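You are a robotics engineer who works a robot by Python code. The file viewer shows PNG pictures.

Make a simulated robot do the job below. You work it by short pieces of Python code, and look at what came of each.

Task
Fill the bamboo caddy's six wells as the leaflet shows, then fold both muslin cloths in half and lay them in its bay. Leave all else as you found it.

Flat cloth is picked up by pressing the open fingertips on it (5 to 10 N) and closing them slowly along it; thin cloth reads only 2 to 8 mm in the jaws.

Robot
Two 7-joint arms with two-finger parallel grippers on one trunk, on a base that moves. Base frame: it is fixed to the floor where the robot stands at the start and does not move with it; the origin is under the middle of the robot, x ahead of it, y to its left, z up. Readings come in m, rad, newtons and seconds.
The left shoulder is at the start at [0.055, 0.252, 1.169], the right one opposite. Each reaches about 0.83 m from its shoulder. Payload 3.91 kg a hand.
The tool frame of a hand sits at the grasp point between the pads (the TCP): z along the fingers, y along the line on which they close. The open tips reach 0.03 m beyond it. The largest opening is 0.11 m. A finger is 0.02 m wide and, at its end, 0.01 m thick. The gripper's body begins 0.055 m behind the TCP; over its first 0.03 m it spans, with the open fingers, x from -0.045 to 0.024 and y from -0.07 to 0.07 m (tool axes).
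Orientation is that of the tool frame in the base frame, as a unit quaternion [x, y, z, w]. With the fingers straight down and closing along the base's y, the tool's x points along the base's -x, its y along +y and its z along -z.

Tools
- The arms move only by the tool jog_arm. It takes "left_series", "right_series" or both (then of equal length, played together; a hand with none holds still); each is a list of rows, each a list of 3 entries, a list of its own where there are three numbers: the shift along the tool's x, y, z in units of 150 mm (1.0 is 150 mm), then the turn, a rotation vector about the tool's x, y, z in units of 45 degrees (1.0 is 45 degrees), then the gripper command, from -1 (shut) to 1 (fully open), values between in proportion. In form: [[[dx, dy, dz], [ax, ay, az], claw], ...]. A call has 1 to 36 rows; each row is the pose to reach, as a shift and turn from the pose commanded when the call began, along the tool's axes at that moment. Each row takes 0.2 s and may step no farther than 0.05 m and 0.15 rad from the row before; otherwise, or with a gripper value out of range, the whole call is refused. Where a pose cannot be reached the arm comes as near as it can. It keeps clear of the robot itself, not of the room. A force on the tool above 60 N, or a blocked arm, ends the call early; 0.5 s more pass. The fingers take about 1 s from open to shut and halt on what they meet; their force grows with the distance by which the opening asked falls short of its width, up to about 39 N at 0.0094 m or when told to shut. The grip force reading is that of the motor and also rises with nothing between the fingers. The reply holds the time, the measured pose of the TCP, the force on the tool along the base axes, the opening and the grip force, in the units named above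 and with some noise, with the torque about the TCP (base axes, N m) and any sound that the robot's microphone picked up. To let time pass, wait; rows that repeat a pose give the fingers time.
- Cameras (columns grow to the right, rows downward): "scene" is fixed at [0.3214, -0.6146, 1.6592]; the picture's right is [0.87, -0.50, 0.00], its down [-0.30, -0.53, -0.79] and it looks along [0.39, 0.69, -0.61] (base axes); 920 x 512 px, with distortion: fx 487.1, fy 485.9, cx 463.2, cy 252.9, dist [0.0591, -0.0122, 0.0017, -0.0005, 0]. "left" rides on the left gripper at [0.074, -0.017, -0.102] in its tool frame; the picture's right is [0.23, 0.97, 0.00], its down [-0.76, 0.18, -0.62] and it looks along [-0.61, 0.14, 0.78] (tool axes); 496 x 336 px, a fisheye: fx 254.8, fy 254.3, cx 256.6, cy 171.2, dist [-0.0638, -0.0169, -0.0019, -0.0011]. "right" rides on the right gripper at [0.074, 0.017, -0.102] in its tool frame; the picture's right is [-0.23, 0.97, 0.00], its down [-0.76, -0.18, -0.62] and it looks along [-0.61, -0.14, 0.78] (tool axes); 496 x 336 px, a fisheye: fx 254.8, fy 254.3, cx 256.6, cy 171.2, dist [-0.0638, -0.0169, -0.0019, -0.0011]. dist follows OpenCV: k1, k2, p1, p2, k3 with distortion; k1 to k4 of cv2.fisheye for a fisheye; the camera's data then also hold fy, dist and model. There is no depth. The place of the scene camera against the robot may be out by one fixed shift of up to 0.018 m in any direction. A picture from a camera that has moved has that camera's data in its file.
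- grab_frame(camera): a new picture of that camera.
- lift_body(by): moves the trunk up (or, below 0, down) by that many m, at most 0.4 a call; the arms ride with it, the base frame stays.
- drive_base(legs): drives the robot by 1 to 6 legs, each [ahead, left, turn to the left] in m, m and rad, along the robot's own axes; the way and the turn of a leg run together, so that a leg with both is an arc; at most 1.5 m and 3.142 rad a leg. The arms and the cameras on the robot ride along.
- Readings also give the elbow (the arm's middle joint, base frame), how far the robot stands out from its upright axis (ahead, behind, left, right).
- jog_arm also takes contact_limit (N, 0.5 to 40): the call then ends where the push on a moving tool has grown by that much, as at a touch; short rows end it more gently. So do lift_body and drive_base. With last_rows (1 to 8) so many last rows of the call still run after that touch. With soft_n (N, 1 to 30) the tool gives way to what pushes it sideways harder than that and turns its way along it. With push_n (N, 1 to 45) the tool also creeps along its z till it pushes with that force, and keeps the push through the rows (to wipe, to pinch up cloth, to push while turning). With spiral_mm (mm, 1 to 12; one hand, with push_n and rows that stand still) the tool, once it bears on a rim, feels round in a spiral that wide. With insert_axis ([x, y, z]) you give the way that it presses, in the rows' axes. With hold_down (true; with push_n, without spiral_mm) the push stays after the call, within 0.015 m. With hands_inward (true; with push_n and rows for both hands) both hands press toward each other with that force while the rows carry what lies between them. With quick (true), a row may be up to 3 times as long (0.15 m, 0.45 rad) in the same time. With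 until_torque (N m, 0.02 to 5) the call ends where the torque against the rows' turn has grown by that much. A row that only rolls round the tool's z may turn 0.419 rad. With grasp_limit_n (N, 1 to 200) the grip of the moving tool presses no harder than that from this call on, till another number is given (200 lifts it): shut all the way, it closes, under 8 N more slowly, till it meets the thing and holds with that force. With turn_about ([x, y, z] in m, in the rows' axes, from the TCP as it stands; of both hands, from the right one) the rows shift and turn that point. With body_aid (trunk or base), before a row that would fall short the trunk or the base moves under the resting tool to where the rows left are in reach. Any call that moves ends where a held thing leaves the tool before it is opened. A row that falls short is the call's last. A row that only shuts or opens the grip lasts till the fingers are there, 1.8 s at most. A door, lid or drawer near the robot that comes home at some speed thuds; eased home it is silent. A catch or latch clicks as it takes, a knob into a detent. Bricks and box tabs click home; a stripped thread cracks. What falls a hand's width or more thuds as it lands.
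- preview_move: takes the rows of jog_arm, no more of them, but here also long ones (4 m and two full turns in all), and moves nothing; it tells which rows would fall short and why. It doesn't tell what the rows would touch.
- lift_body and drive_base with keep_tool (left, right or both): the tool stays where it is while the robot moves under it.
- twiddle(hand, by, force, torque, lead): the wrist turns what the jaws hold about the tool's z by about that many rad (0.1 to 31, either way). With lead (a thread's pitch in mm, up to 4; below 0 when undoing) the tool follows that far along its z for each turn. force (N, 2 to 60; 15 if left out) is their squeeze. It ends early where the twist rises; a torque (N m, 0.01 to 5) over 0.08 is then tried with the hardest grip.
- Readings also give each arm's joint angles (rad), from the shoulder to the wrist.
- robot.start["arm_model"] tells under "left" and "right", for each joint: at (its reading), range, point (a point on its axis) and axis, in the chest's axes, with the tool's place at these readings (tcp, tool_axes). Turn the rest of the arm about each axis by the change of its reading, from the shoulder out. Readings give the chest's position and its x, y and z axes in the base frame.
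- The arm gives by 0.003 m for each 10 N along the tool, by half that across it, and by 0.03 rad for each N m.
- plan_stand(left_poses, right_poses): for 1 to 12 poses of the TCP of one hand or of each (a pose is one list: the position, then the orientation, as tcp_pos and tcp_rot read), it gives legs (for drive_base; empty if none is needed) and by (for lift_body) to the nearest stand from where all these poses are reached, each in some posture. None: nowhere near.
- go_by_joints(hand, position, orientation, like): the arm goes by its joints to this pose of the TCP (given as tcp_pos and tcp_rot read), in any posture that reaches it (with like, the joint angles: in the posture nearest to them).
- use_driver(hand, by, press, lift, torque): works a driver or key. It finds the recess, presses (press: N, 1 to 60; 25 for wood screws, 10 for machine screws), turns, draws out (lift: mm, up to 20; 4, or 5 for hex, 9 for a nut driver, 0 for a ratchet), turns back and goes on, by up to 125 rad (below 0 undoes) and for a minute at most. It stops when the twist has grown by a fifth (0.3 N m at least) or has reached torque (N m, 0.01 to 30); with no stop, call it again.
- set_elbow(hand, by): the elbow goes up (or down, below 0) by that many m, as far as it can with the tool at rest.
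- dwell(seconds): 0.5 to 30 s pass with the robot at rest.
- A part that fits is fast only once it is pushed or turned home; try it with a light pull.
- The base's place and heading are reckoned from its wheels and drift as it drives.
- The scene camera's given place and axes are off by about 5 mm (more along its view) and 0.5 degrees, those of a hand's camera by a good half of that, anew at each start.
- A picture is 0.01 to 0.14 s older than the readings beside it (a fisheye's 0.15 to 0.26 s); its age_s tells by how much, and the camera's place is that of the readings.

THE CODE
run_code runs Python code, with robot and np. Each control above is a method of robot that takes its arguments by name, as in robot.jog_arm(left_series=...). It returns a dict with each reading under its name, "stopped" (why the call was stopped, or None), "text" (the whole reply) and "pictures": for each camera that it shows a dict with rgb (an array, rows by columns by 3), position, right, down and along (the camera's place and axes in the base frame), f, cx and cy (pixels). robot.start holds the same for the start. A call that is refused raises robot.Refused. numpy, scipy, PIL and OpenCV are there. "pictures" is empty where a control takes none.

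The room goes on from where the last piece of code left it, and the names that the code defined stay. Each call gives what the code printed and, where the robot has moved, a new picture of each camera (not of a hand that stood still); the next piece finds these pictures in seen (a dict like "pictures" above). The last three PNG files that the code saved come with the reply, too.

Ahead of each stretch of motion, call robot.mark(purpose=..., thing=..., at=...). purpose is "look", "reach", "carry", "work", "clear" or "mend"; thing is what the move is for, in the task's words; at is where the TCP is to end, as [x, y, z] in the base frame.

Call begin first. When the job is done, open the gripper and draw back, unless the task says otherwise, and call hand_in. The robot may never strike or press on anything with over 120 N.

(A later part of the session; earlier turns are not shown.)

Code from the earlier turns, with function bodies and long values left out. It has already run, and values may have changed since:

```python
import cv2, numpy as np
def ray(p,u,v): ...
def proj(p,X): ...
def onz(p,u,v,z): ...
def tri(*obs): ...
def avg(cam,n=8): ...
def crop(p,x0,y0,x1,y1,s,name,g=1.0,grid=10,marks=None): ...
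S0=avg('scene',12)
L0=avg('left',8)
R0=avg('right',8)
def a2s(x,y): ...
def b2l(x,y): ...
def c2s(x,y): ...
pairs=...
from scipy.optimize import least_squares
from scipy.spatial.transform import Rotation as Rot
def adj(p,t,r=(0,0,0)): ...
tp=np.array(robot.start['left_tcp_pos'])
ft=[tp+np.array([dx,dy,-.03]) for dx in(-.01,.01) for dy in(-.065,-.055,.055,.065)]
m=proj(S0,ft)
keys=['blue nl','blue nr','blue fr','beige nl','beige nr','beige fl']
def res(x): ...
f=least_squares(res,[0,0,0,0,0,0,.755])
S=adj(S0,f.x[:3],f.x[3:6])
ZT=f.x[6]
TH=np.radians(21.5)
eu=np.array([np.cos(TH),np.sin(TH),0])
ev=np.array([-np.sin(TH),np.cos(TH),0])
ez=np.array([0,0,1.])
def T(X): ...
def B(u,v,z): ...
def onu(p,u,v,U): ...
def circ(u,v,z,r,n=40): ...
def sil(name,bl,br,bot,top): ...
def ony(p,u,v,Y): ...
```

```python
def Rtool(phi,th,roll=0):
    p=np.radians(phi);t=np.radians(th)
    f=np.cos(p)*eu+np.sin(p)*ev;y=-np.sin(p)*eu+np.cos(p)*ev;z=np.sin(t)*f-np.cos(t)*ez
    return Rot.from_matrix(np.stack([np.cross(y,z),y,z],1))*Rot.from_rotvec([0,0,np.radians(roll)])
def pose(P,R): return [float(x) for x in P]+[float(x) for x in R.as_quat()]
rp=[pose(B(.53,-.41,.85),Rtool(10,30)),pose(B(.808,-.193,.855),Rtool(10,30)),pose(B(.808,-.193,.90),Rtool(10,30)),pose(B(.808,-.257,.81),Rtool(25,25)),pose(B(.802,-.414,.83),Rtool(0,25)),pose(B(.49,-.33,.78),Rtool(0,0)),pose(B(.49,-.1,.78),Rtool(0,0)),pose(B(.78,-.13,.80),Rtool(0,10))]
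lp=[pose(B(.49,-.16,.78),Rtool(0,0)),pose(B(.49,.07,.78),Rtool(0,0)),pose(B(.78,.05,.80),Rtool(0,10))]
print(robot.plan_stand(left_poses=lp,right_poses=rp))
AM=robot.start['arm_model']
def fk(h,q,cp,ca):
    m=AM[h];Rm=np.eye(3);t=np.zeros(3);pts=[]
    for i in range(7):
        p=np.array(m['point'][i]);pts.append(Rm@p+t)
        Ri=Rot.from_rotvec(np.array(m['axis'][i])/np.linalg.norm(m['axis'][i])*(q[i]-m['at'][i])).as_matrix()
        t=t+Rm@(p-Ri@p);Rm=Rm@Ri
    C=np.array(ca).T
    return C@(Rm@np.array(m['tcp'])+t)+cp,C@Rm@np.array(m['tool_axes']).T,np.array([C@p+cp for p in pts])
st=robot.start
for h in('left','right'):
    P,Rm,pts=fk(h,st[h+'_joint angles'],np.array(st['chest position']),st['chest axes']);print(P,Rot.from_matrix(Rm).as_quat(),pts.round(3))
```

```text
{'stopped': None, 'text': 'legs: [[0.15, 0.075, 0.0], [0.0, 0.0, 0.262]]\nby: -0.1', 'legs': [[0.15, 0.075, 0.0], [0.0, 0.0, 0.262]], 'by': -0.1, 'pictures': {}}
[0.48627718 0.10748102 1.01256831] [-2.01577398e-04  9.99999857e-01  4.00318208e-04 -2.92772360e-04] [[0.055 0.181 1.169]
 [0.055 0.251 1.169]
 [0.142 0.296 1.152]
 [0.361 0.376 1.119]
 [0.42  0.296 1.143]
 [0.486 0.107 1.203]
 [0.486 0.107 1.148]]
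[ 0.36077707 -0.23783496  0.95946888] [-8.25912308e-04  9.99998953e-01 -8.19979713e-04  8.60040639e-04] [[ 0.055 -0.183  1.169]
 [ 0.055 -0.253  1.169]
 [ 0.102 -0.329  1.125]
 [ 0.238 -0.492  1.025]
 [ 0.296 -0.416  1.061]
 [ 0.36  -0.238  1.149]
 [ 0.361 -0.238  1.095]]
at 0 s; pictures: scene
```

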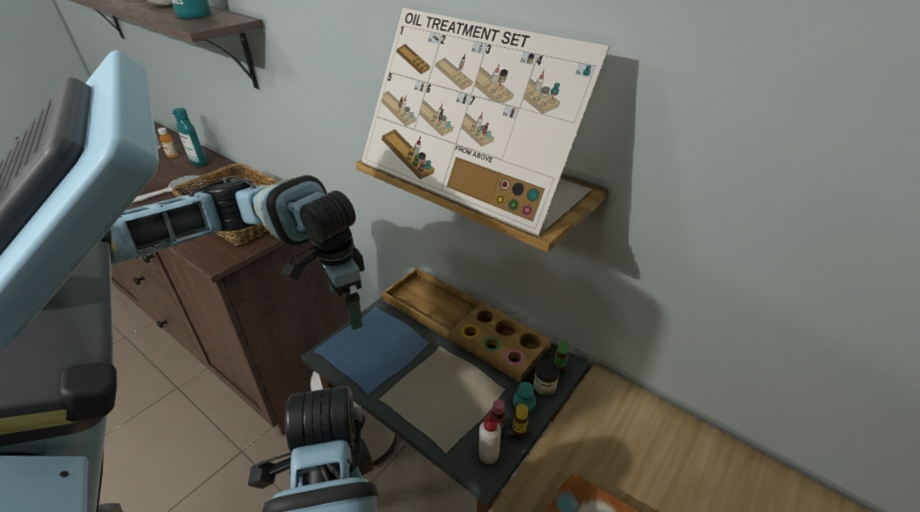

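```python
def chest_at(u,v,hd,dz=0):
    Rz=Rot.from_rotvec([0,0,np.radians(hd)]).as_matrix()
    return B(u,v,0)+Rz@np.array([.038,0,1.177+dz]),(Rz@np.array(st['chest axes']).T).T
def ik(h,P,R,q0,cp,ca,w=.02):
    rg=np.array(AM[h]['range']);q0=np.clip(q0,rg[:,0]+1e-3,rg[:,1]-1e-3)
    def r(q):
        p,Rm,_=fk(h,q,cp,ca);return np.r_[(p-P)*10,Rot.from_matrix(R.as_matrix().T@Rm).as_rotvec()*2,(q-q0)*w]
    f=least_squares(r,q0,bounds=(rg[:,0],rg[:,1]));return f.x,np.linalg.norm(f.fun[:3])/10,np.linalg.norm(f.fun[3:6])/2
for (u,v,hd) in[(.15,-.10,21.5),(.17,-.12,21.5)]:
    cp,ca=chest_at(u,v,hd);print('stand',u,v,hd)
    for h,ps in(('right',rp),('left',lp)):
        for p in ps:
            q,e1,e2=ik(h,np.array(p[:3]),Rot.from_quat(p[3:]),st[h+'_joint angles'],cp,ca)
            pts=fk(h,q,cp,ca)[2];print(h,T(p[:3]),q.round(2),round(e1,4),round(e2,3),'elb',T(pts[3]).round(2),'wr',T(pts[5]).round(2))
```

```text
stand 0.15 -0.1 21.5
right [ 0.53 -0.41  0.85] [ 0.81  1.34 -0.95  2.41  0.58 -1.07  1.01] 0.0 0.0 elb [ 0.26 -0.67  1.08] wr [ 0.44 -0.43  1.01]
right [ 0.808 -0.193  0.855] [ 1.45  0.3  -1.15  1.29  0.67 -1.24  0.72] 0.0 0.0 elb [ 0.49 -0.42  1.01] wr [ 0.71 -0.21  1.02]
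right [ 0.808 -0.193  0.9  ] [ 1.5   0.32 -1.12  1.35  0.72 -1.33  0.73] 0.0 0.0 elb [ 0.5  -0.43  1.03] wr [ 0.71 -0.21  1.06]
right [ 0.808 -0.257  0.81 ] [ 1.38  0.4  -1.08  1.19  0.88 -1.13  0.24] 0.0001 0.0 elb [ 0.48 -0.46  1.  ] wr [ 0.74 -0.29  0.98]
right [ 0.802 -0.414  0.83 ] [ 1.33  0.66 -0.97  1.3   0.83 -1.2   0.53] 0.0 0.0 elb [ 0.44 -0.54  1.01] wr [ 0.72 -0.41  1.  ]
right [ 0.49 -0.33  0.78] [ 0.91  0.89 -1.02  2.19  0.87 -1.62  1.1 ] 0.0 0.0 elb [ 0.33 -0.59  0.97] wr [ 0.49 -0.33  0.97]
right [ 0.49 -0.1   0.78] [ 1.1   0.22 -1.29  1.87  0.74 -1.81  1.42] 0.0 0.0 elb [ 0.42 -0.4   0.92] wr [ 0.49 -0.1   0.97]
right [ 0.78 -0.13  0.8 ] [ 1.5  -0.01 -1.18  0.81  0.84 -1.37  0.77] 0.0001 0.0 elb [ 0.51 -0.32  1.03] wr [ 0.75 -0.13  0.99]
left [ 0.49 -0.16  0.78] [ 1.37  0.08 -1.57  1.71  0.96 -1.6   1.62] 0.0 0.0 elb [0.48 0.15 0.98] wr [ 0.49 -0.16  0.97]
left [0.49 0.07 0.78] [ 1.31  0.78 -1.5   2.16  0.95 -1.5   1.38] 0.0 0.0 elb [0.41 0.37 1.01] wr [0.49 0.07 0.97]
left [0.78 0.05 0.8 ] [ 1.58  0.34 -1.42  1.08  1.11 -1.28  0.77] 0.0 0.0 elb [0.51 0.23 1.05] wr [0.75 0.05 0.99]
stand 0.17 -0.12 21.5
right [ 0.53 -0.41  0.85] [ 0.79  1.31 -0.97  2.48  0.51 -1.15  1.08] 0.0 0.0 elb [ 0.28 -0.69  1.07] wr [ 0.44 -0.43  1.01]
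right [ 0.808 -0.193  0.855] [ 1.43  0.29 -1.16  1.36  0.64 -1.28  0.8 ] 0.0 0.0 elb [ 0.51 -0.44  1.01] wr [ 0.71 -0.21  1.02]
right [ 0.808 -0.193  0.9  ] [ 1.49  0.3  -1.14  1.42  0.69 -1.37  0.8 ] 0.0 0.0 elb [ 0.52 -0.45  1.03] wr [ 0.71 -0.21  1.06]
right [ 0.808 -0.257  0.81 ] [ 1.36  0.41 -1.1   1.29  0.84 -1.16  0.33] 0.0 0.0 elb [ 0.49 -0.48  1.  ] wr [ 0.74 -0.29  0.98]
right [ 0.802 -0.414  0.83 ] [ 1.3   0.68 -0.98  1.42  0.8  -1.24  0.62] 0.0 0.0 elb [ 0.45 -0.56  1.01] wr [ 0.72 -0.41  1.  ]
right [ 0.49 -0.33  0.78] [ 0.89  0.85 -1.06  2.24  0.82 -1.66  1.17] 0.0 0.0 elb [ 0.35 -0.6   0.96] wr [ 0.49 -0.33  0.97]
right [ 0.49 -0.1   0.78] [ 1.08  0.17 -1.32  1.87  0.72 -1.83  1.47] 0.0 0.0 elb [ 0.44 -0.4   0.91] wr [ 0.49 -0.1   0.97]
right [ 0.78 -0.13  0.8 ] [ 1.48 -0.01 -1.2   0.9   0.82 -1.41  0.85] 0.0001 0.0 elb [ 0.52 -0.34  1.02] wr [ 0.75 -0.13  0.99]
left [ 0.49 -0.16  0.78] [ 1.35  0.14 -1.58  1.82  0.94 -1.63  1.66] 0.0 0.0 elb [0.49 0.15 0.97] wr [ 0.49 -0.16  0.97]
left [0.49 0.07 0.78] [ 1.28  0.86 -1.51  2.23  0.92 -1.48  1.39] 0.0 0.0 elb [0.41 0.36 1.02] wr [0.49 0.07 0.97]
left [0.78 0.05 0.8 ] [ 1.56  0.43 -1.41  1.23  1.09 -1.3   0.82] 0.0 0.0 elb [0.51 0.25 1.04] wr [0.75 0.05 0.99]
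at 0 s; pictures: none, as the robot has not moved
```

```python
from scipy.spatial.transform import Slerp
last=dict(robot.start)
def cur(h): return np.array(last[h+'_tcp_pos']),Rot.from_quat(last[h+'_tcp_rot'])
claw={'left':1.,'right':1.}
def cw(w): return float(np.clip(2*w/.11-1,-1,1))
def ang(R):
    M=R.as_matrix();y=M[:,1];z=M[:,2];phi=np.arctan2(-y@eu,y@ev);f=np.cos(phi)*eu+np.sin(phi)*ev
    return np.degrees([phi,np.arctan2(z@f,-z[2]),np.arcsin(y[2])]).round(1)
def show(r,hs=('left','right')):
    print('t',r['t'],'stopped',r['stopped'])
    for h in hs:
        if h+'_tcp_pos' in r: print(h,T(r[h+'_tcp_pos']),ang(Rot.from_quat(r[h+'_tcp_rot'])),'F',T(r[h+'_ft_force']).round(1),'w',r[h+'_width'],'g',r[h+'_gripper_force'],'q',np.round(r[h+'_joint angles'],2),'elb',T(r[h+'_elbow']).round(2))
    for l in r['text'].split('\n'):
        if not l.startswith(('t:','left_','right_','chest','trunk','stands','robot x','at ')): print('  >',l)
def upd(r):
    last.update({k:v for k,v in r.items()});return r
def path(h,wps,n=None,step=.035,astep=.11,blend=.02):
    """wps: list of (P,R,width or None) -> smooth list of poses"""
    P0,R0=cur(h);Ps=[P0];Rs=[R0];cs=[claw[h]]
    for P,R,w in wps:
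        Ps.append(np.array(P,float));Rs.append(Rs[-1] if R is None else R);cs.append(cs[-1] if w is None else cw(w))
    L=[max(np.linalg.norm(Ps[i+1]-Ps[i])/step,(Rs[i].inv()*Rs[i+1]).magnitude()/astep,1e-3) for i in range(len(wps))]
    s=np.r_[0,np.cumsum(L)];tot=s[-1]
    if n is None: n=int(np.ceil(tot*1.25+.5))
    x=np.arange(1,n+1)/n;a=min(.5,2./n) if n>2 else 1e-6
    e=np.where(x<a,x*x/(2*a),np.where(x>1-a,1-a-(1-x)**2/(2*a),x-a/2))/(1-a) if n>2 else x
    sl=Slerp(s,Rot.concatenate(Rs));Ps=np.array(Ps);out=[]
    for t in np.clip(e*tot,0,tot):
        b=min(blend/step,t,tot-t);ts=t+np.linspace(-b,b,7)
        P=np.array([np.interp(ts,s,Ps[:,k]).mean() for k in range(3)])
        out.append((P,sl(t),float(np.interp(t,s,cs))))
    return out
def rows(h,ps):
    P0,R0=cur(h);return [[[float(x) for x in R0.inv().apply(P-P0)/.15],[float(x) for x in (R0.inv()*R).as_rotvec()/(np.pi/4)],float(c)] for P,R,c in ps]
def run(left=None,right=None,quiet=False,**kw):
    a={}
    if left and right:
        n=max(len(left),len(right));left=left+[left[-1]]*(n-len(left));right=right+[right[-1]]*(n-len(right))
    if left: a['left_series']=rows('left',left)
    if right: a['right_series']=rows('right',right)
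    r=upd(robot.jog_arm(**a,**kw))
    if left: claw['left']=left[-1][2]
    if right: claw['right']=right[-1][2]
    if not quiet: show(r,[h for h,p in(('left',left),('right',right)) if p])
    return r
def prev(left=None,right=None):
    a={}
    if left: a['left_series']=rows('left',left)
    if right: a['right_series']=rows('right',right)
    print(robot.preview_move(**a)['text'])
SU,SV=.14,-.10
Rb=Rot.from_rotvec([0,0,TH]);Pb=B(SU,SV,0)
def pre(P,R): return Rb.inv().apply(P-Pb),Rb.inv()*R
pr_=pre(B(.495,-.405,.955),Rtool(0,30));pl_=pre(B(.56,.03,.95),Rtool(-30,20))
print(pr_[0],pl_[0])
lp_=path('left',[(*pl_,None)],n=8);rp_=path('right',[(*pr_,.075)],n=8)
prev(lp_,rp_)
```

```text
[ 0.355 -0.305  0.955] [0.42 0.13 0.95]
right hand would fall short: row 5, 6, 7, 8 (row 5: joint 4 at its end (1 is at the shoulder); short by 0.012 m and 0.087 rad; the last pose is in reach with the trunk moved by 0.05 m; with body_aid the robot looks for a place from which the rows are in reach)
at 0 s; pictures: scene
```

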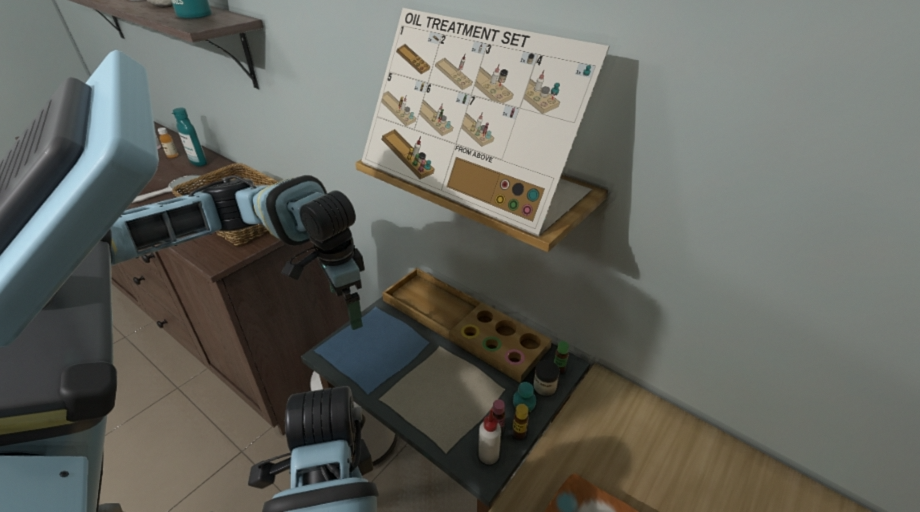

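```python
SU,SV=.12,-.09
Pb=B(SU,SV,0)
pr_=pre(B(.50,-.41,.935),Rtool(0,25));pl_=pre(B(.55,.03,.95),Rtool(-30,20))
print(pr_[0],pl_[0])
lp_=path('left',[(*pl_,None)],n=7);rp_=path('right',[(*pr_,.075)],n=7)
prev(lp_,rp_)
```

```text
[ 0.38  -0.32   0.935] [0.43 0.12 0.95]
every row is in reach
at 0 s; pictures: scene
```

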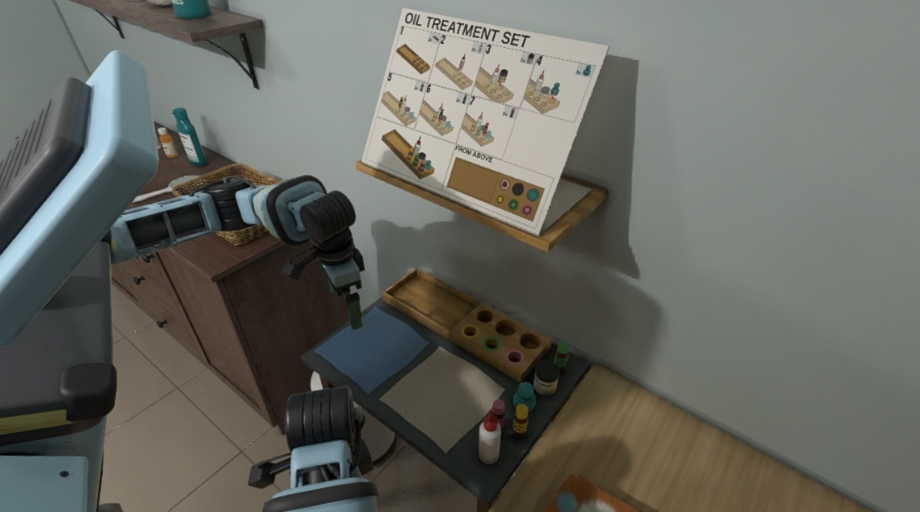

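```python
robot.mark(purpose='reach',thing='applicator bottle',at=[float(x) for x in B(.50,-.41,.935)])
r=run(lp_,rp_)
R1=r['pictures']['right'];L1=r['pictures']['left']
x0,y0,h0=r['robot x, y, heading'];dth=TH-h0
d=Rot.from_rotvec([0,0,-h0]).apply(Pb-[x0,y0,0])[:2]
V=np.array([[np.sin(dth),-(1-np.cos(dth))],[1-np.cos(dth),np.sin(dth)]])/dth
leg=np.linalg.solve(V,d);print(d,leg)
r=upd(robot.drive_base(legs=[[float(leg[0]),float(leg[1]),float(dth)]]));show(r);print(r['robot x, y, heading'],r['stands out'],Pb)
```

```text
t 2.1 stopped None
left [ 0.4421 -0.0471  0.949 ] [-51.4  19.9   0.1] F [-0.2  0.3  0.5] w 0.11 g 0.0 q [ 1.69  0.73 -1.4   2.23  1.11 -1.48  0.94] elb [0.46 0.31 1.1 ]
right [ 0.2354 -0.4362  0.9358] [-21.4  25.1  -0. ] F [-0.1  0.   0.6] w 0.0751 g 0.1 q [ 1.08  1.38 -0.88  2.5   0.94 -1.36  1.1 ] elb [-0.1  -0.58  1.11]
  > left joints allow a turn about the tool's z of: [4.189, -2.443]
  > right joints allow a turn about the tool's z of: [1.92, -4.014]
Traceback (most recent call last):
  File "code11", line 4, in <module>
    R1=r['pictures']['right'];L1=r['pictures']['left']
       ~~~~~~~~~~~~~^^^^^^^^^
KeyError: 'right'
at 2 s; pictures: scene, right, left
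```

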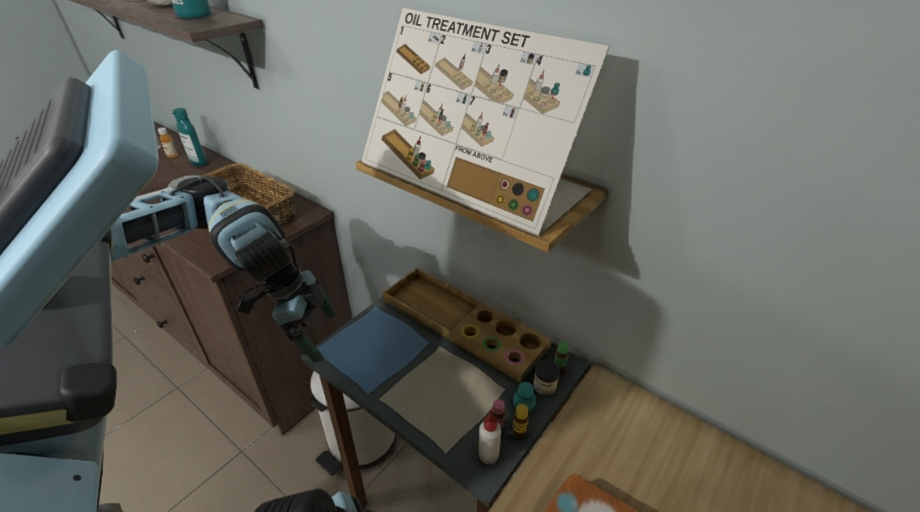

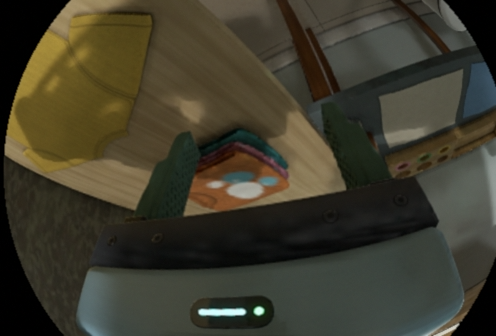

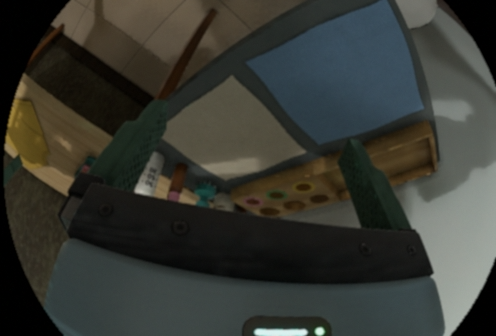

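```python
S1=avg('scene',12);L1=avg('left',6);R1=avg('right',6)
x0,y0,h0=r['robot x, y, heading'];dth=TH-h0
d=Rot.from_rotvec([0,0,-h0]).apply(Pb-[x0,y0,0])[:2]
V=np.array([[np.sin(dth),-(1-np.cos(dth))],[1-np.cos(dth),np.sin(dth)]])/dth
leg=np.linalg.solve(V,d);print(d,leg)
r=upd(robot.drive_base(legs=[[float(leg[0]),float(leg[1]),float(dth)]]));show(r);print(r['robot x, y, heading'],r['stands out'],Pb)
```

```text
[ 0.14637533 -0.0395799 ] [ 0.13705324 -0.06700182]
t 4.0 stopped None
left [0.5423 0.0316 0.9493] [-30.   19.8  -0. ] F [0.5 0.2 0.2] w 0.11 g 0.0 q [ 1.69  0.73 -1.39  2.23  1.11 -1.48  0.94] elb [0.43 0.36 1.1 ]
right [ 0.4921 -0.4073  0.9342] [-0.  24.9 -0. ] F [0.8 0.1 0.8] w 0.0751 g 0.0 q [ 1.08  1.38 -0.88  2.5   0.94 -1.36  1.1 ] elb [ 0.23 -0.66  1.12]
[0.1388, -0.0414, 0.375] [0.478, 0.28, 0.521, 0.645] [ 0.14463522 -0.03975743  0.        ]
at 4 s; pictures: scene, right, left
```

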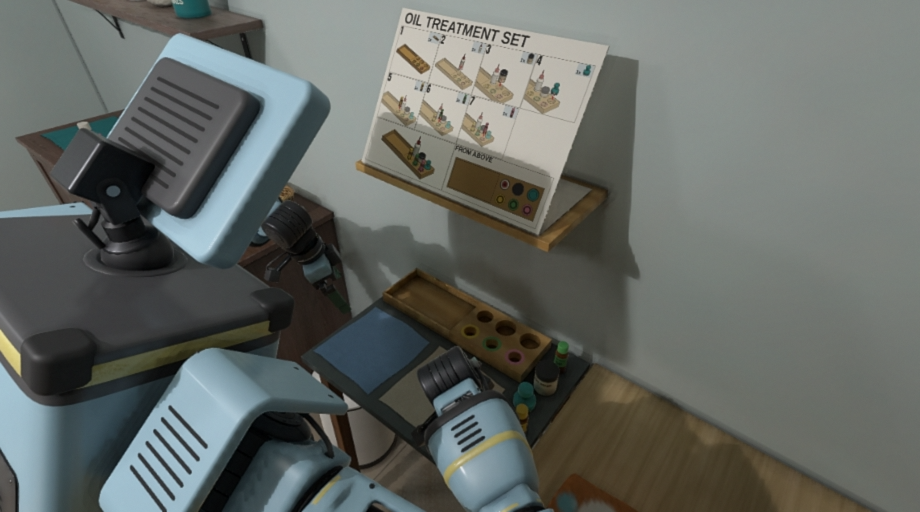

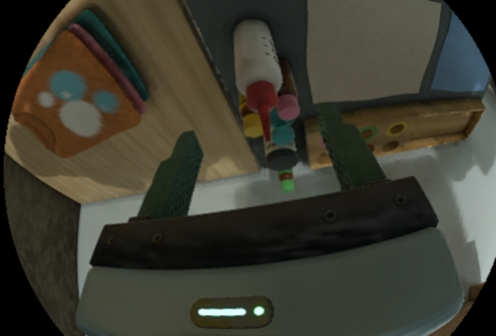

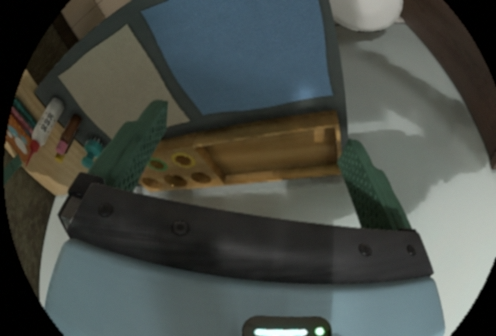

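```python
S2=avg('scene',8);L2=avg('left',10);R2=avg('right',10)
crop(R2,210,0,330,200,6,'a.png',1.7)
crop(R2,290,0,496,190,6,'b.png',1.7)
crop(L2,10,0,360,210,4,'c.png',1.7)
```

```text
at 4 s; pictures: a.png, b.png, c.png
```

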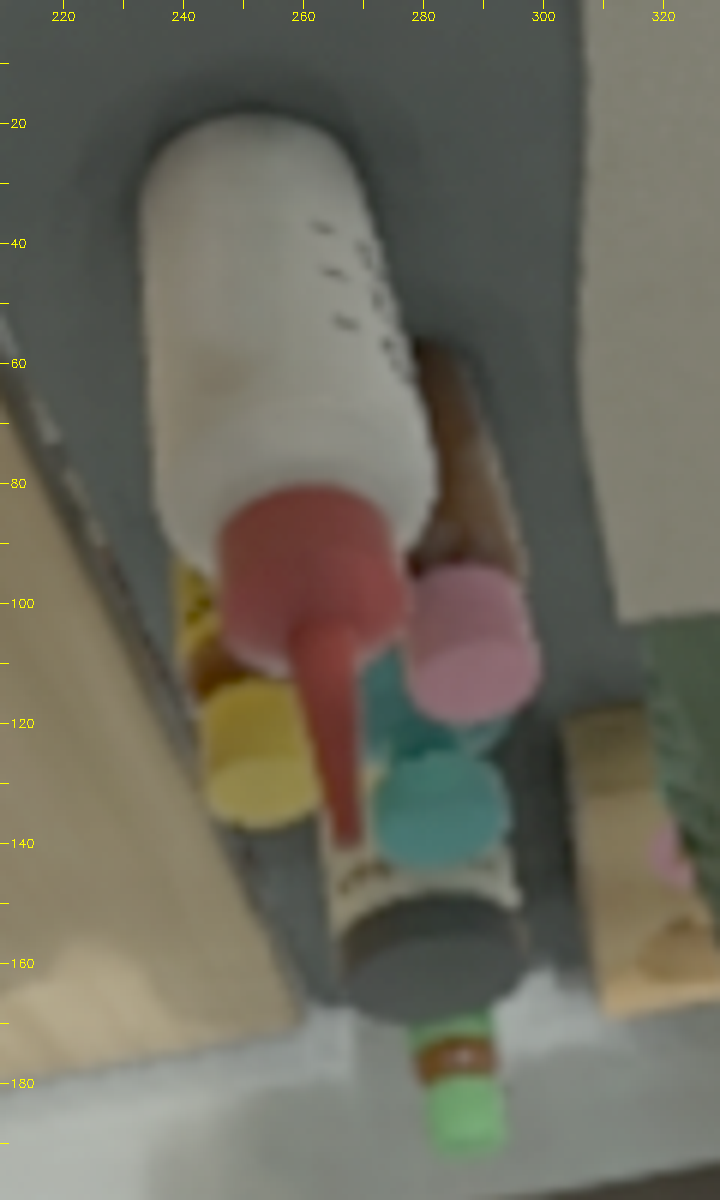

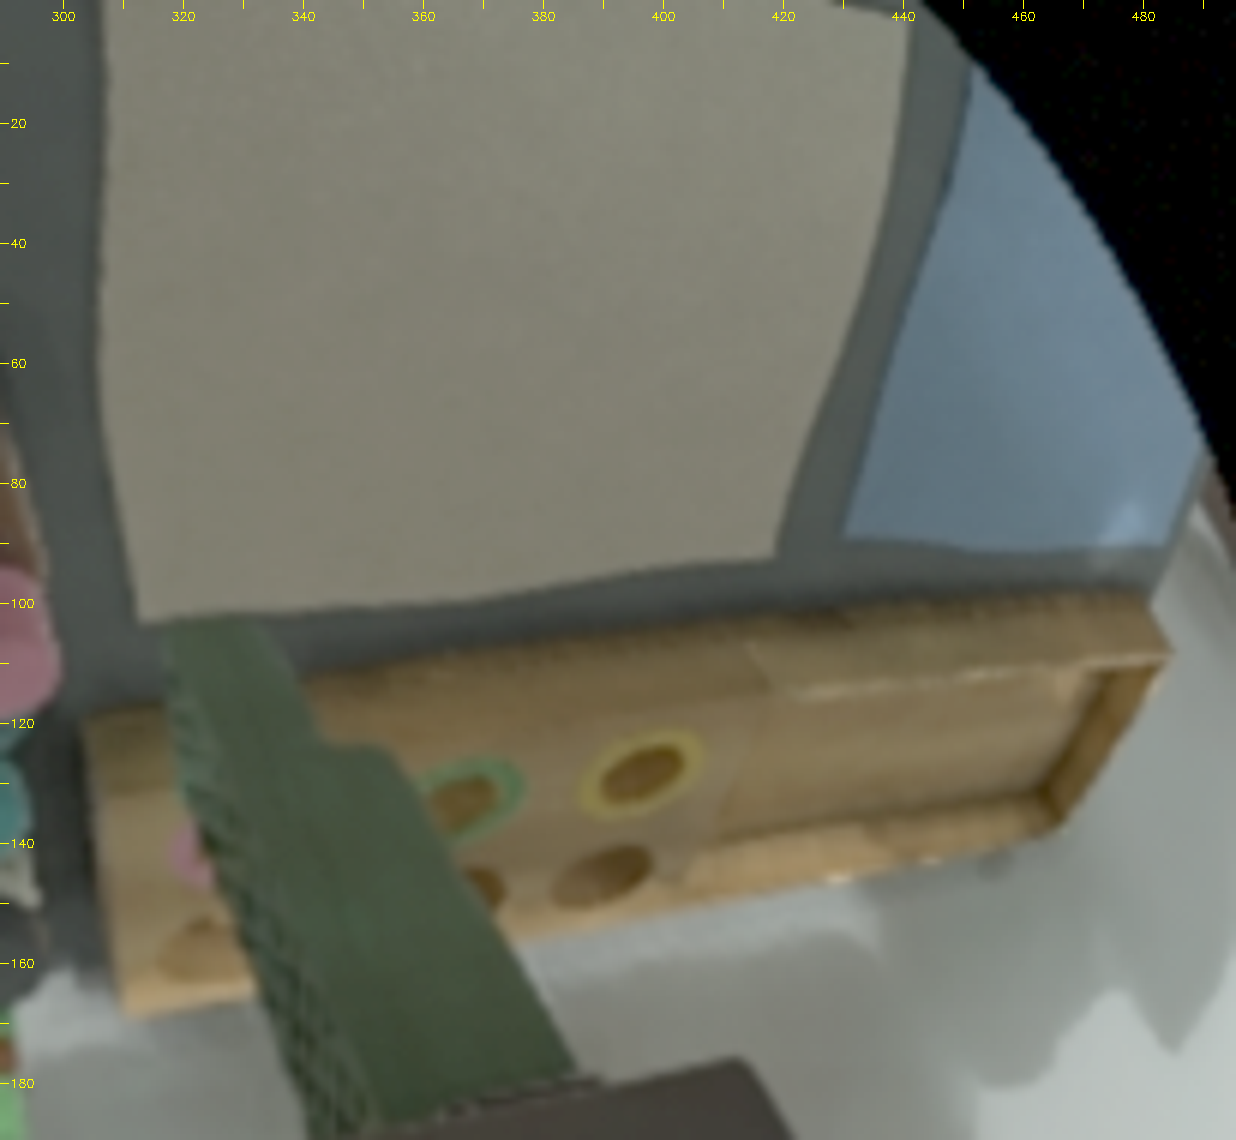

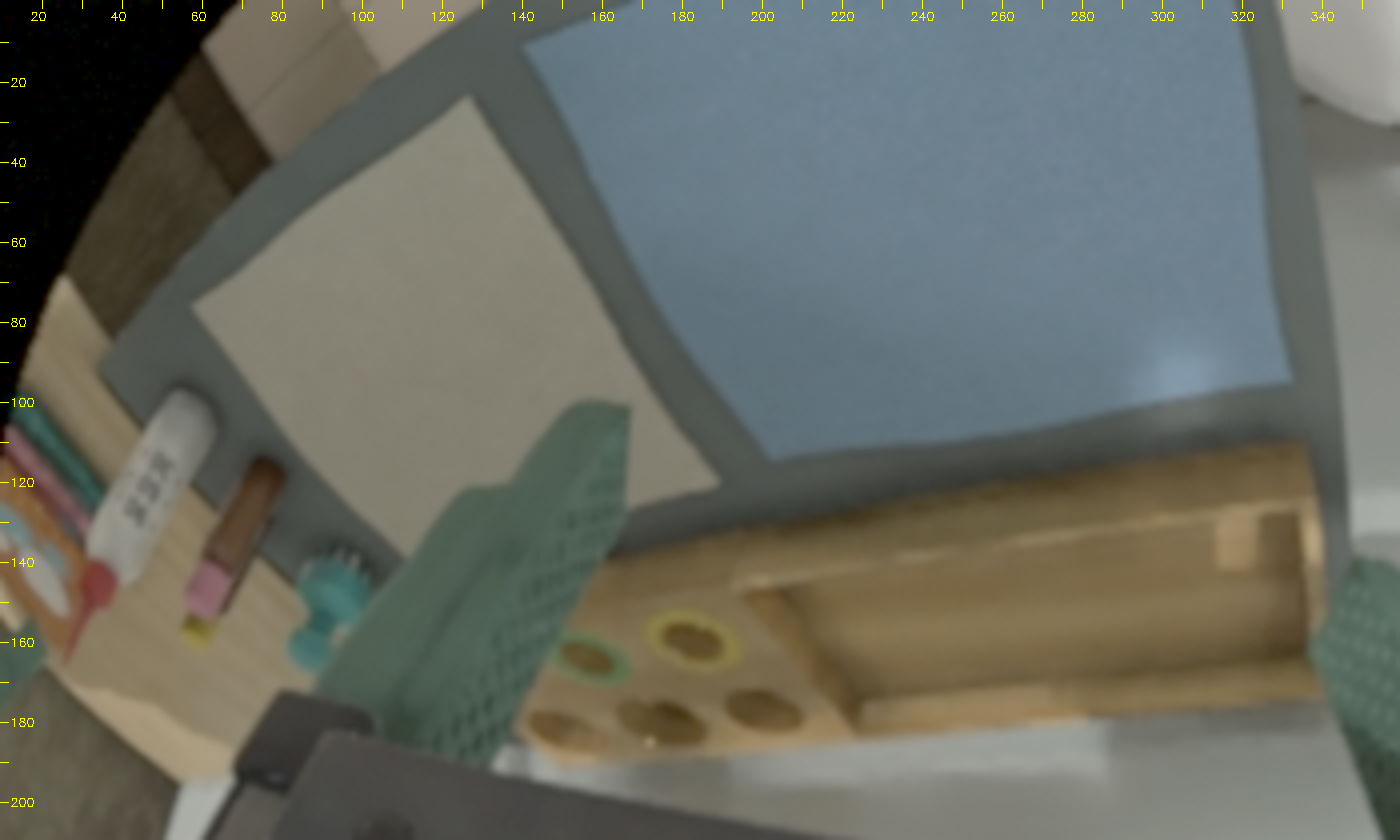

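```python
def ra(x,y): return (210+x/6-.5,y/6-.5)
def rb(x,y): return (290+x/6-.5,y/6-.5)
def lc(x,y): return (10+x/4-.5,y/4-.5)
obs=[]
for k in keys+['yel']:
    obs+=[(k,'S',a2s(*pairs[k][0])),(k,'L0',b2l(*pairs[k][1]))]
obs+=[('blue fl','S',a2s(345,227)),('beige fr','S',a2s(862,559)),('w1','S',a2s(779,265)),('w2','S',a2s(863,311)),('w3','S',a2s(960,363)),('wg','S',a2s(807,375)),('wp','S',a2s(899,427)),
('nozzle','S',c2s(360,628)),('nozzle','L0',b2l(165,582)),('nozzle','R2',ra(347,845)),('nozzle','L2',lc(66,660)),
('pink','S',c2s(413,590)),('pink','R2',ra(476,680)),('yellow','S',c2s(576,620)),('yellow','R2',ra(262,792)),('green','S',c2s(864,176)),('green','R2',ra(468,1136)),('jar','S',c2s(753,342)),('jar','R2',ra(434,978)),('teal','S',c2s(601,476)),('teal','R2',ra(440,828)),
('beige fr','R2',rb(139,623)),('beige fl','R2',rb(776,557)),('blue fr','R2',rb(843,538)),('yel','R2',rb(642,775)),('w1','R2',rb(602,877)),('wg','R2',rb(459,802)),
('cad nl','R2',rb(1172,653)),('cad nl','S',a2s(372,172)),('cad fr','S',a2s(1046,360)),('cad fr','R2',rb(124,1017)),('cad nr','S',a2s(920,498)),('cad nr','R2',rb(93,797)),
('blue nr','L2',lc(522,46)),('beige nl','L2',lc(471,94)),('beige nr','L2',lc(190,304)),('beige fl','L2',lc(722,484)),('blue fr','L2',lc(770,461)),('blue fl','L2',lc(1293,381)),('yel','L2',lc(693,641)),('wg','L2',lc(587,659)),('w1','L2',lc(764,710)),('w2','L2',lc(662,723)),('w3','L2',lc(567,733))]
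cams={'S':S0,'L0':L0,'L2':L2,'R2':R2}
def mount(p,m):
    A=np.stack([p['right'],p['down'],p['along']],1);return adj(p,A@m[:3],A@m[3:6])
def bundle(obs,cams,x0=None,extra=None):
    names=sorted({o[0] for o in obs});X0=[]
    for n in names: X0.append(tri(*[(cams[c],*uv) for k,c,uv in obs if k==n])[0] if sum(o[0]==n for o in obs)>1 else onz(S,*[o[2] for o in obs if o[0]==n][0],.782))
    def cs(x):
        o={}
        for c,p in cams.items():
            if c=='S': o[c]=adj(p,x[:3],x[3:6])
            elif c=='L0': o[c]=adj(mount(p,x[6:12]),[x[18],x[19],0],[0,0,x[20]])
            else: o[c]=mount(p,x[6:12] if c[0]=='L' else x[12:18])
        return o
    def rs(x):
        C=cs(x);X=dict(zip(names,x[23:].reshape(-1,3)));r=[]
        for k,c,uv in obs: r+=list((proj(C[c],X[k])[0]-uv)/.5)
        for n in names:
            if n.startswith(('blue','beige')): r.append((X[n][2]-x[21])/.0005)
            if n.startswith(('w','cad')) or n=='yel': r.append((X[n][2]-x[22])/.0003)
        r+=list(x[:3]/.015)+list(x[3:6]/.008)+list(x[6:9]/.002)+list(x[9:12]/.004)+list(x[12:15]/.002)+list(x[15:18]/.004)+list(x[18:20]/.005)+[x[20]/.008]
        if extra: r+=extra(C,x,X)
        return np.array(r)
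    f=least_squares(rs,np.r_[np.zeros(21),.752,.782,np.ravel(X0)],loss='soft_l1',x_scale=.01)
    return f,cs(f.x),dict(zip(names,f.x[23:].reshape(-1,3)))
f,C,X=bundle(obs,cams);print(f.x[:23].round(4),np.sqrt(np.mean(f.fun**2)))
for k,v in X.items(): print(k,T(v))
print([(o[0],o[1],f.fun[2*i:2*i+2].round(1)) for i,o in enumerate(obs) if np.abs(f.fun[2*i:2*i+2]).max()>1.5])
P,R=cur('right');w=.0751
pts=[P+R.apply([x,s*(w/2+t),z]) for x in(-.01,.01) for s in(-1,1) for t in(0,.01) for z in(.03,)]+[P+R.apply([x,s*w/2,z]) for x in(-.01,.01) for s in(-1,1) for z in(.02,.01,0,-.01,-.02)]
crop(R2,130,80,400,230,5,'a.png',1.7,marks=proj(C['R2'],pts))
```

```text
[ 1.870e-02 -6.200e-03  8.400e-03  1.700e-03  5.600e-03  1.800e-03
  3.000e-04 -3.000e-04  1.000e-03 -4.000e-04 -9.000e-04  8.000e-04
 -2.000e-04  5.000e-04 -4.000e-04 -5.400e-03  2.200e-03  6.000e-04
 -2.100e-03  5.300e-03  5.700e-03  7.483e-01  7.754e-01] 0.4975587230342445
beige fl [ 0.6839 -0.1427  0.7483]
beige fr [ 0.679  -0.3429  0.7482]
beige nl [ 0.4836 -0.1377  0.7482]
beige nr [ 0.4791 -0.3376  0.7483]
blue fl [0.6817 0.0833 0.7482]
blue fr [ 0.677  -0.1164  0.7482]
blue nl [0.4822 0.0892 0.7483]
blue nr [ 0.4777 -0.1108  0.7484]
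cad fr [ 0.8494 -0.3578  0.7754]
cad nl [0.7132 0.0838 0.7754]
cad nr [ 0.7144 -0.3605  0.7755]
green [ 0.8098 -0.4074  0.8253]
jar [ 0.7454 -0.4072  0.8042]
nozzle [ 0.5325 -0.406   0.8963]
pink [ 0.5902 -0.3848  0.8293]
teal [ 0.6729 -0.3972  0.8044]
w1 [ 0.8124 -0.185   0.7754]
w2 [ 0.8136 -0.2495  0.7754]
w3 [ 0.8144 -0.32    0.7754]
wg [ 0.7488 -0.253   0.7755]
wp [ 0.7504 -0.3189  0.7754]
yel [ 0.7485 -0.1882  0.7755]
yellow [ 0.6098 -0.4273  0.8303]
[('cad nr', 'S', array([2.5, 2.2])), ('cad nr', 'R2', array([2.1, 0. ]))]
at 4 s; pictures: a.png
```

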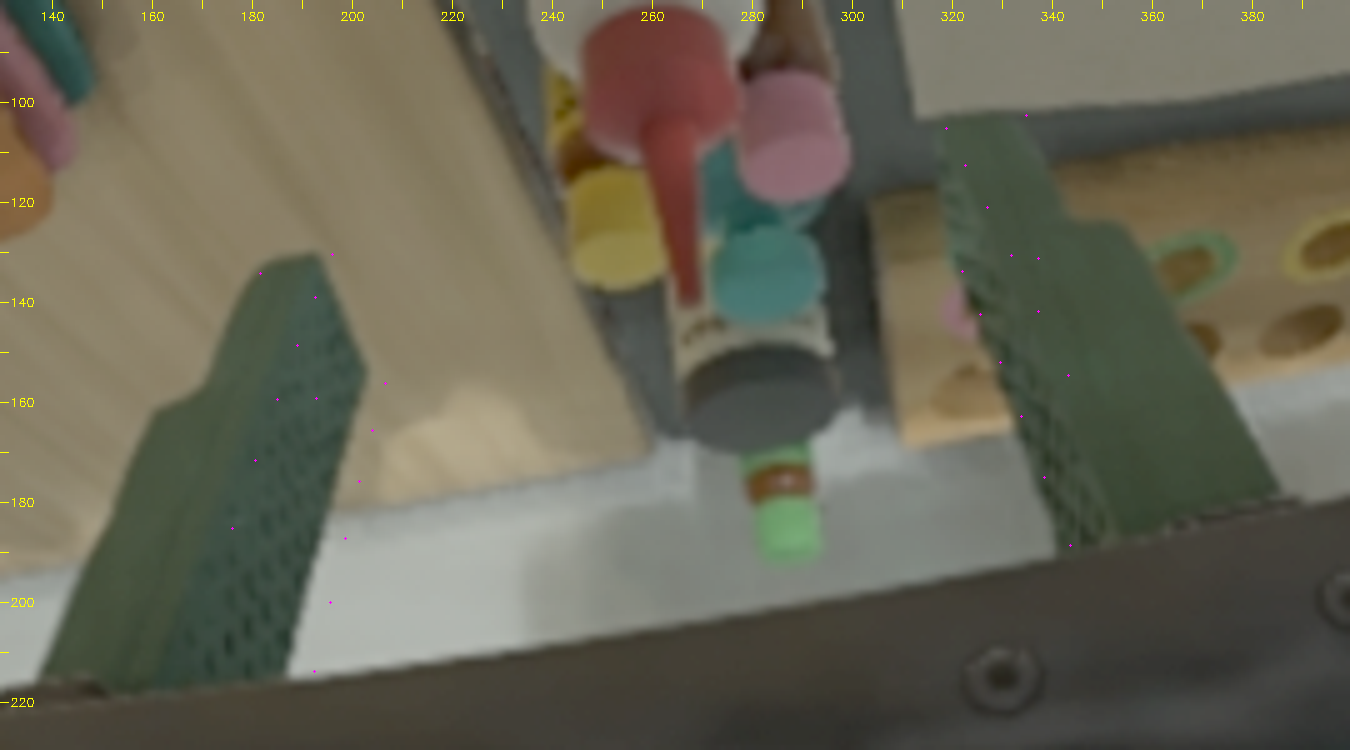

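```python
PR2,RR2=cur('right');PL2,RL2=cur('left')
fobs=[('R2',PR2+RR2.apply([.01,-.03755,.03]),(193,130.3)),('R2',PR2+RR2.apply([-.01,-.03755,.03]),(203,154)),('R2',PR2+RR2.apply([.01,.03755,.03]),(316.5,103.5)),
('L2',PL2+RL2.apply([.01,-.055,.03]),lc(629,407)),('L2',PL2+RL2.apply([.01,.055,.03]),lc(1354,559)),('L2',PL2+RL2.apply([-.01,.055,.03]),lc(1312,650))]
def extra(C,x,X):
    r=[]
    for c,P,uv in fobs: r+=list((proj(C[c],P)[0]-uv)/1.)
    return r
obs=[o for o in obs if o[0]!='cad nr']
f,C,X=bundle(obs,cams,extra=extra);print(f.x[:23].round(4),np.sqrt(np.mean(f.fun**2)),f.fun[-12:].round(1))
for k,v in X.items(): print(k,T(v))
ML,MR=f.x[6:12],f.x[12:18];ZT,ZC=f.x[21:23];S=C['S']
def cyl(u,v,prof,n=36): return np.vstack([circ(u,v,z,r,n) for z,r in prof])
bu,bv=T(X['nozzle'])[:2]
pf=[(ZT+.002,.02),(ZT+.087,.02),(ZT+.098,.012),(ZT+.113,.012),(ZT+.148,.002)]
crop(R2,210,0,330,150,7,'a.png',1.7,marks=proj(C['R2'],cyl(bu,bv,pf)))
crop(S1,460,395,520,475,12,'b.png',1.7,marks=proj(S,cyl(bu,bv,pf)))
```

```text
[ 2.280e-02 -6.000e-04  1.000e-03  1.900e-03  6.100e-03  3.000e-03
 -1.000e-03 -8.000e-04  3.900e-03 -1.200e-03 -2.100e-03 -4.000e-04
  1.600e-03  1.100e-03  8.000e-04 -4.600e-03  1.700e-03 -4.000e-04
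 -2.000e-03  6.200e-03  6.000e-03  7.496e-01  7.766e-01] 0.4757899554379885 [-0.1 -0.8  0.6  1.3 -0.2  0.3  0.7 -0.4  0.  -1.  -1.6  1.2]
beige fl [ 0.6831 -0.1433  0.7496]
beige fr [ 0.6785 -0.3418  0.7496]
beige nl [ 0.4849 -0.1383  0.7495]
beige nr [ 0.4805 -0.3365  0.7496]
blue fl [0.6807 0.0805 0.7495]
blue fr [ 0.6762 -0.1172  0.7496]
blue nl [0.4832 0.0861 0.7496]
blue nr [ 0.479  -0.1117  0.7497]
cad fr [ 0.8473 -0.3565  0.7766]
cad nl [0.7119 0.0812 0.7766]
green [ 0.8073 -0.4058  0.8267]
jar [ 0.7436 -0.4056  0.8058]
nozzle [ 0.5334 -0.4045  0.8966]
pink [ 0.5903 -0.3835  0.8304]
teal [ 0.672  -0.3957  0.8059]
w1 [ 0.8104 -0.1852  0.7766]
w2 [ 0.8116 -0.2491  0.7766]
w3 [ 0.8125 -0.3189  0.7766]
wg [ 0.7475 -0.2526  0.7767]
wp [ 0.7491 -0.3177  0.7766]
yel [ 0.7471 -0.1883  0.7767]
yellow [ 0.6095 -0.4256  0.8316]
at 4 s; pictures: a.png, b.png
```

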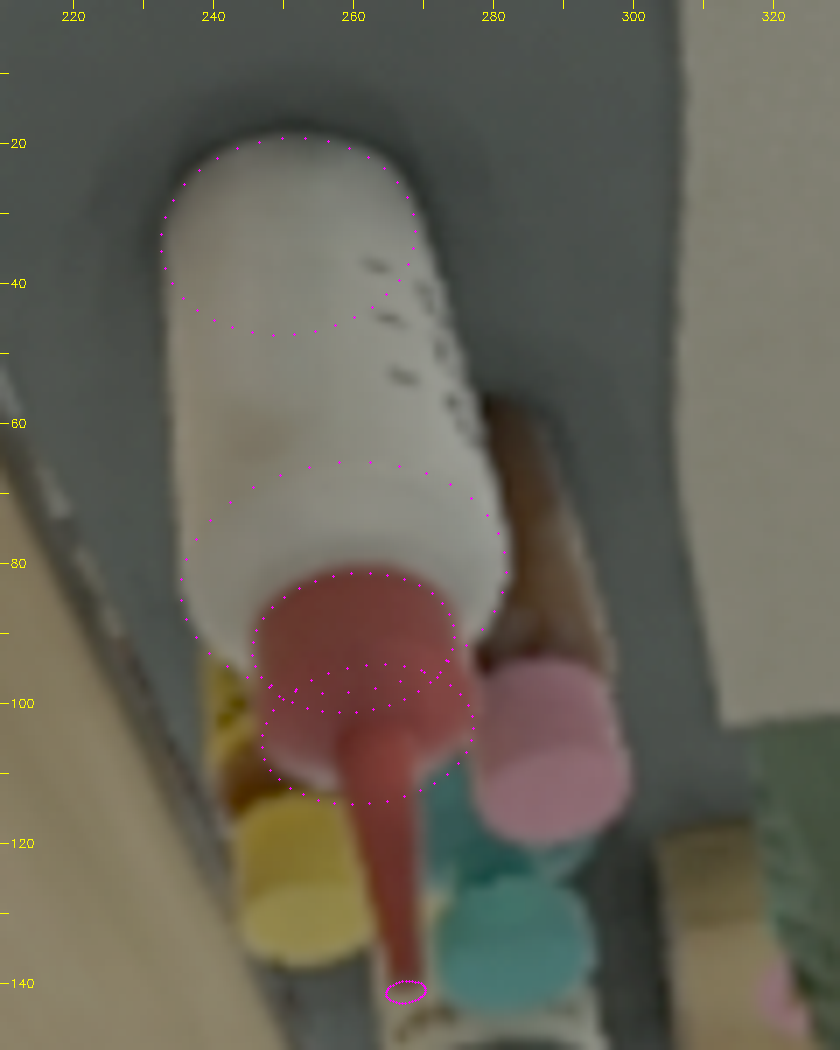

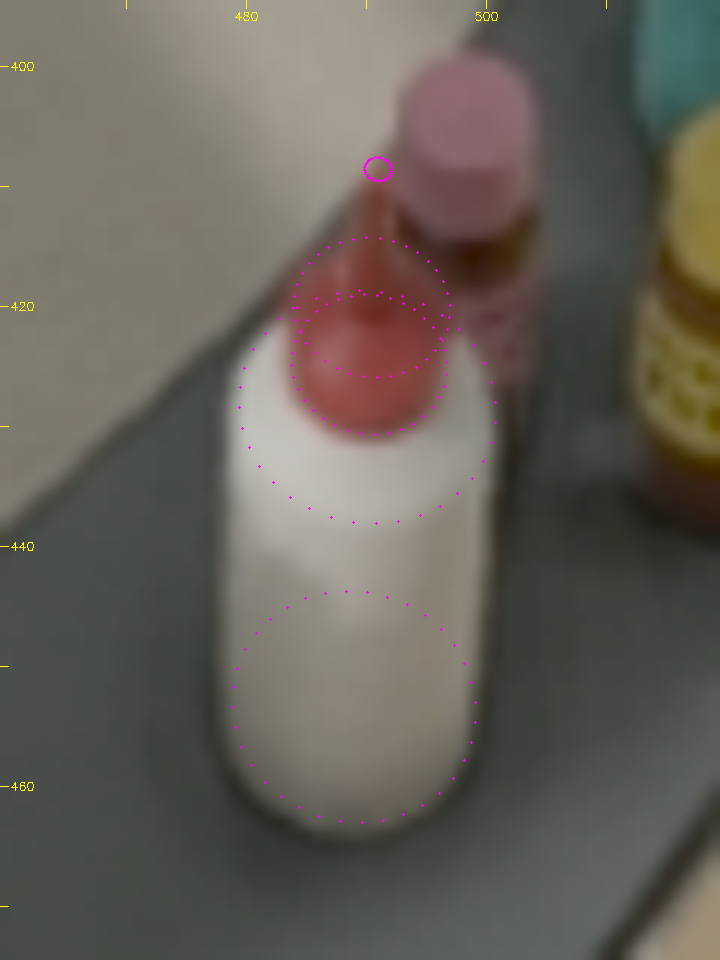

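```python
def L_(P): return [float(x) for x in P]
def grasp_tcp(u,v,z,R,s): return B(u,v,z)-R.apply([0,0,s])
def cam(h,n=8):
    p=avg(h,n);return mount(p,ML if h=='left' else MR)
Rg=Rtool(0,25);Pg=grasp_tcp(.5333,-.4043,ZT+.078,Rg,.015);print(T(Pg))
robot.mark(purpose='reach',thing='applicator bottle',at=L_(Pg))
r=run(right=path('right',[(Pg,Rg,.06)],step=.025))
Rp=cam('right')
crop(Rp,170,0,370,220,5,'a.png',1.7,marks=proj(Rp,cyl(.5333,-.4043,pf)))
```

```text
[ 0.527  -0.4043  0.8412]
t 5.6 stopped None
right [ 0.5286 -0.4048  0.8419] [ 0.1 24.8  0.1] F [-0.9 -0.9  0.1] w 0.0602 g 0.0 q [ 0.96  1.21 -0.98  2.27  0.7  -1.25  1.06] elb [ 0.26 -0.64  1.06]
  > right joints allow a turn about the tool's z of: [3.316, -4.189]
at 6 s; pictures: scene, right, a.png
```

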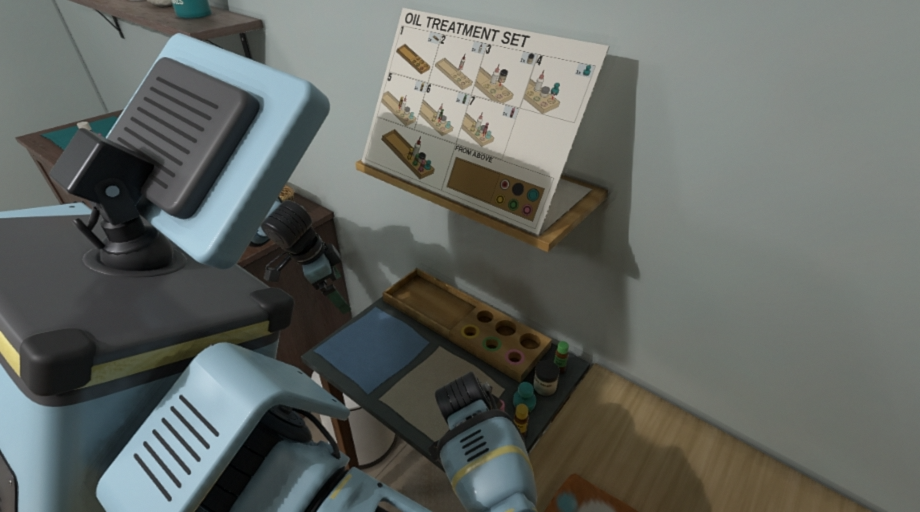

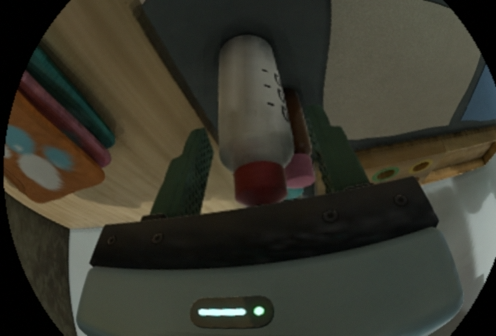

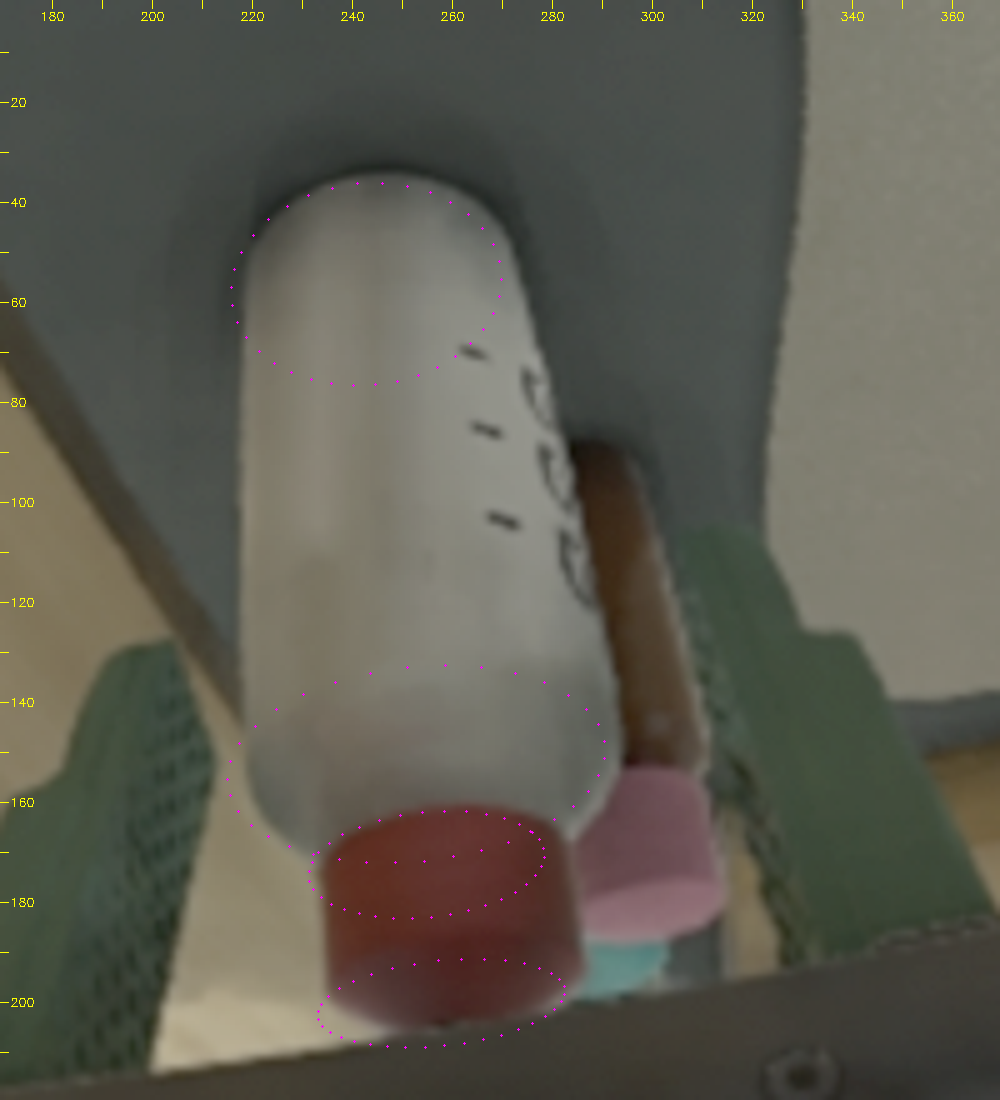

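```python
P,R=cur('right');P1=P+ev*.0018
r=run(right=[(P1,R,cw(.052)),(P1,R,-1.)],grasp_limit_n=20)
Rq=cam('right');Pq,Rtq=cur('right')
crop(Rq,170,0,370,220,5,'a.png',1.7,marks=proj(Rq,cyl(.5325,-.4027,pf)))
```

```text
t 7.1 stopped None
right [ 0.5267 -0.4026  0.8411] [ 0.  24.9  0.1] F [0.2 0.8 1.1] w 0.0388 g 19.8 q [ 0.96  1.2  -0.98  2.27  0.7  -1.25  1.06] elb [ 0.26 -0.64  1.05]
  > right joints allow a turn about the tool's z of: [3.316, -4.189]
at 7 s; pictures: scene, right, a.png
```

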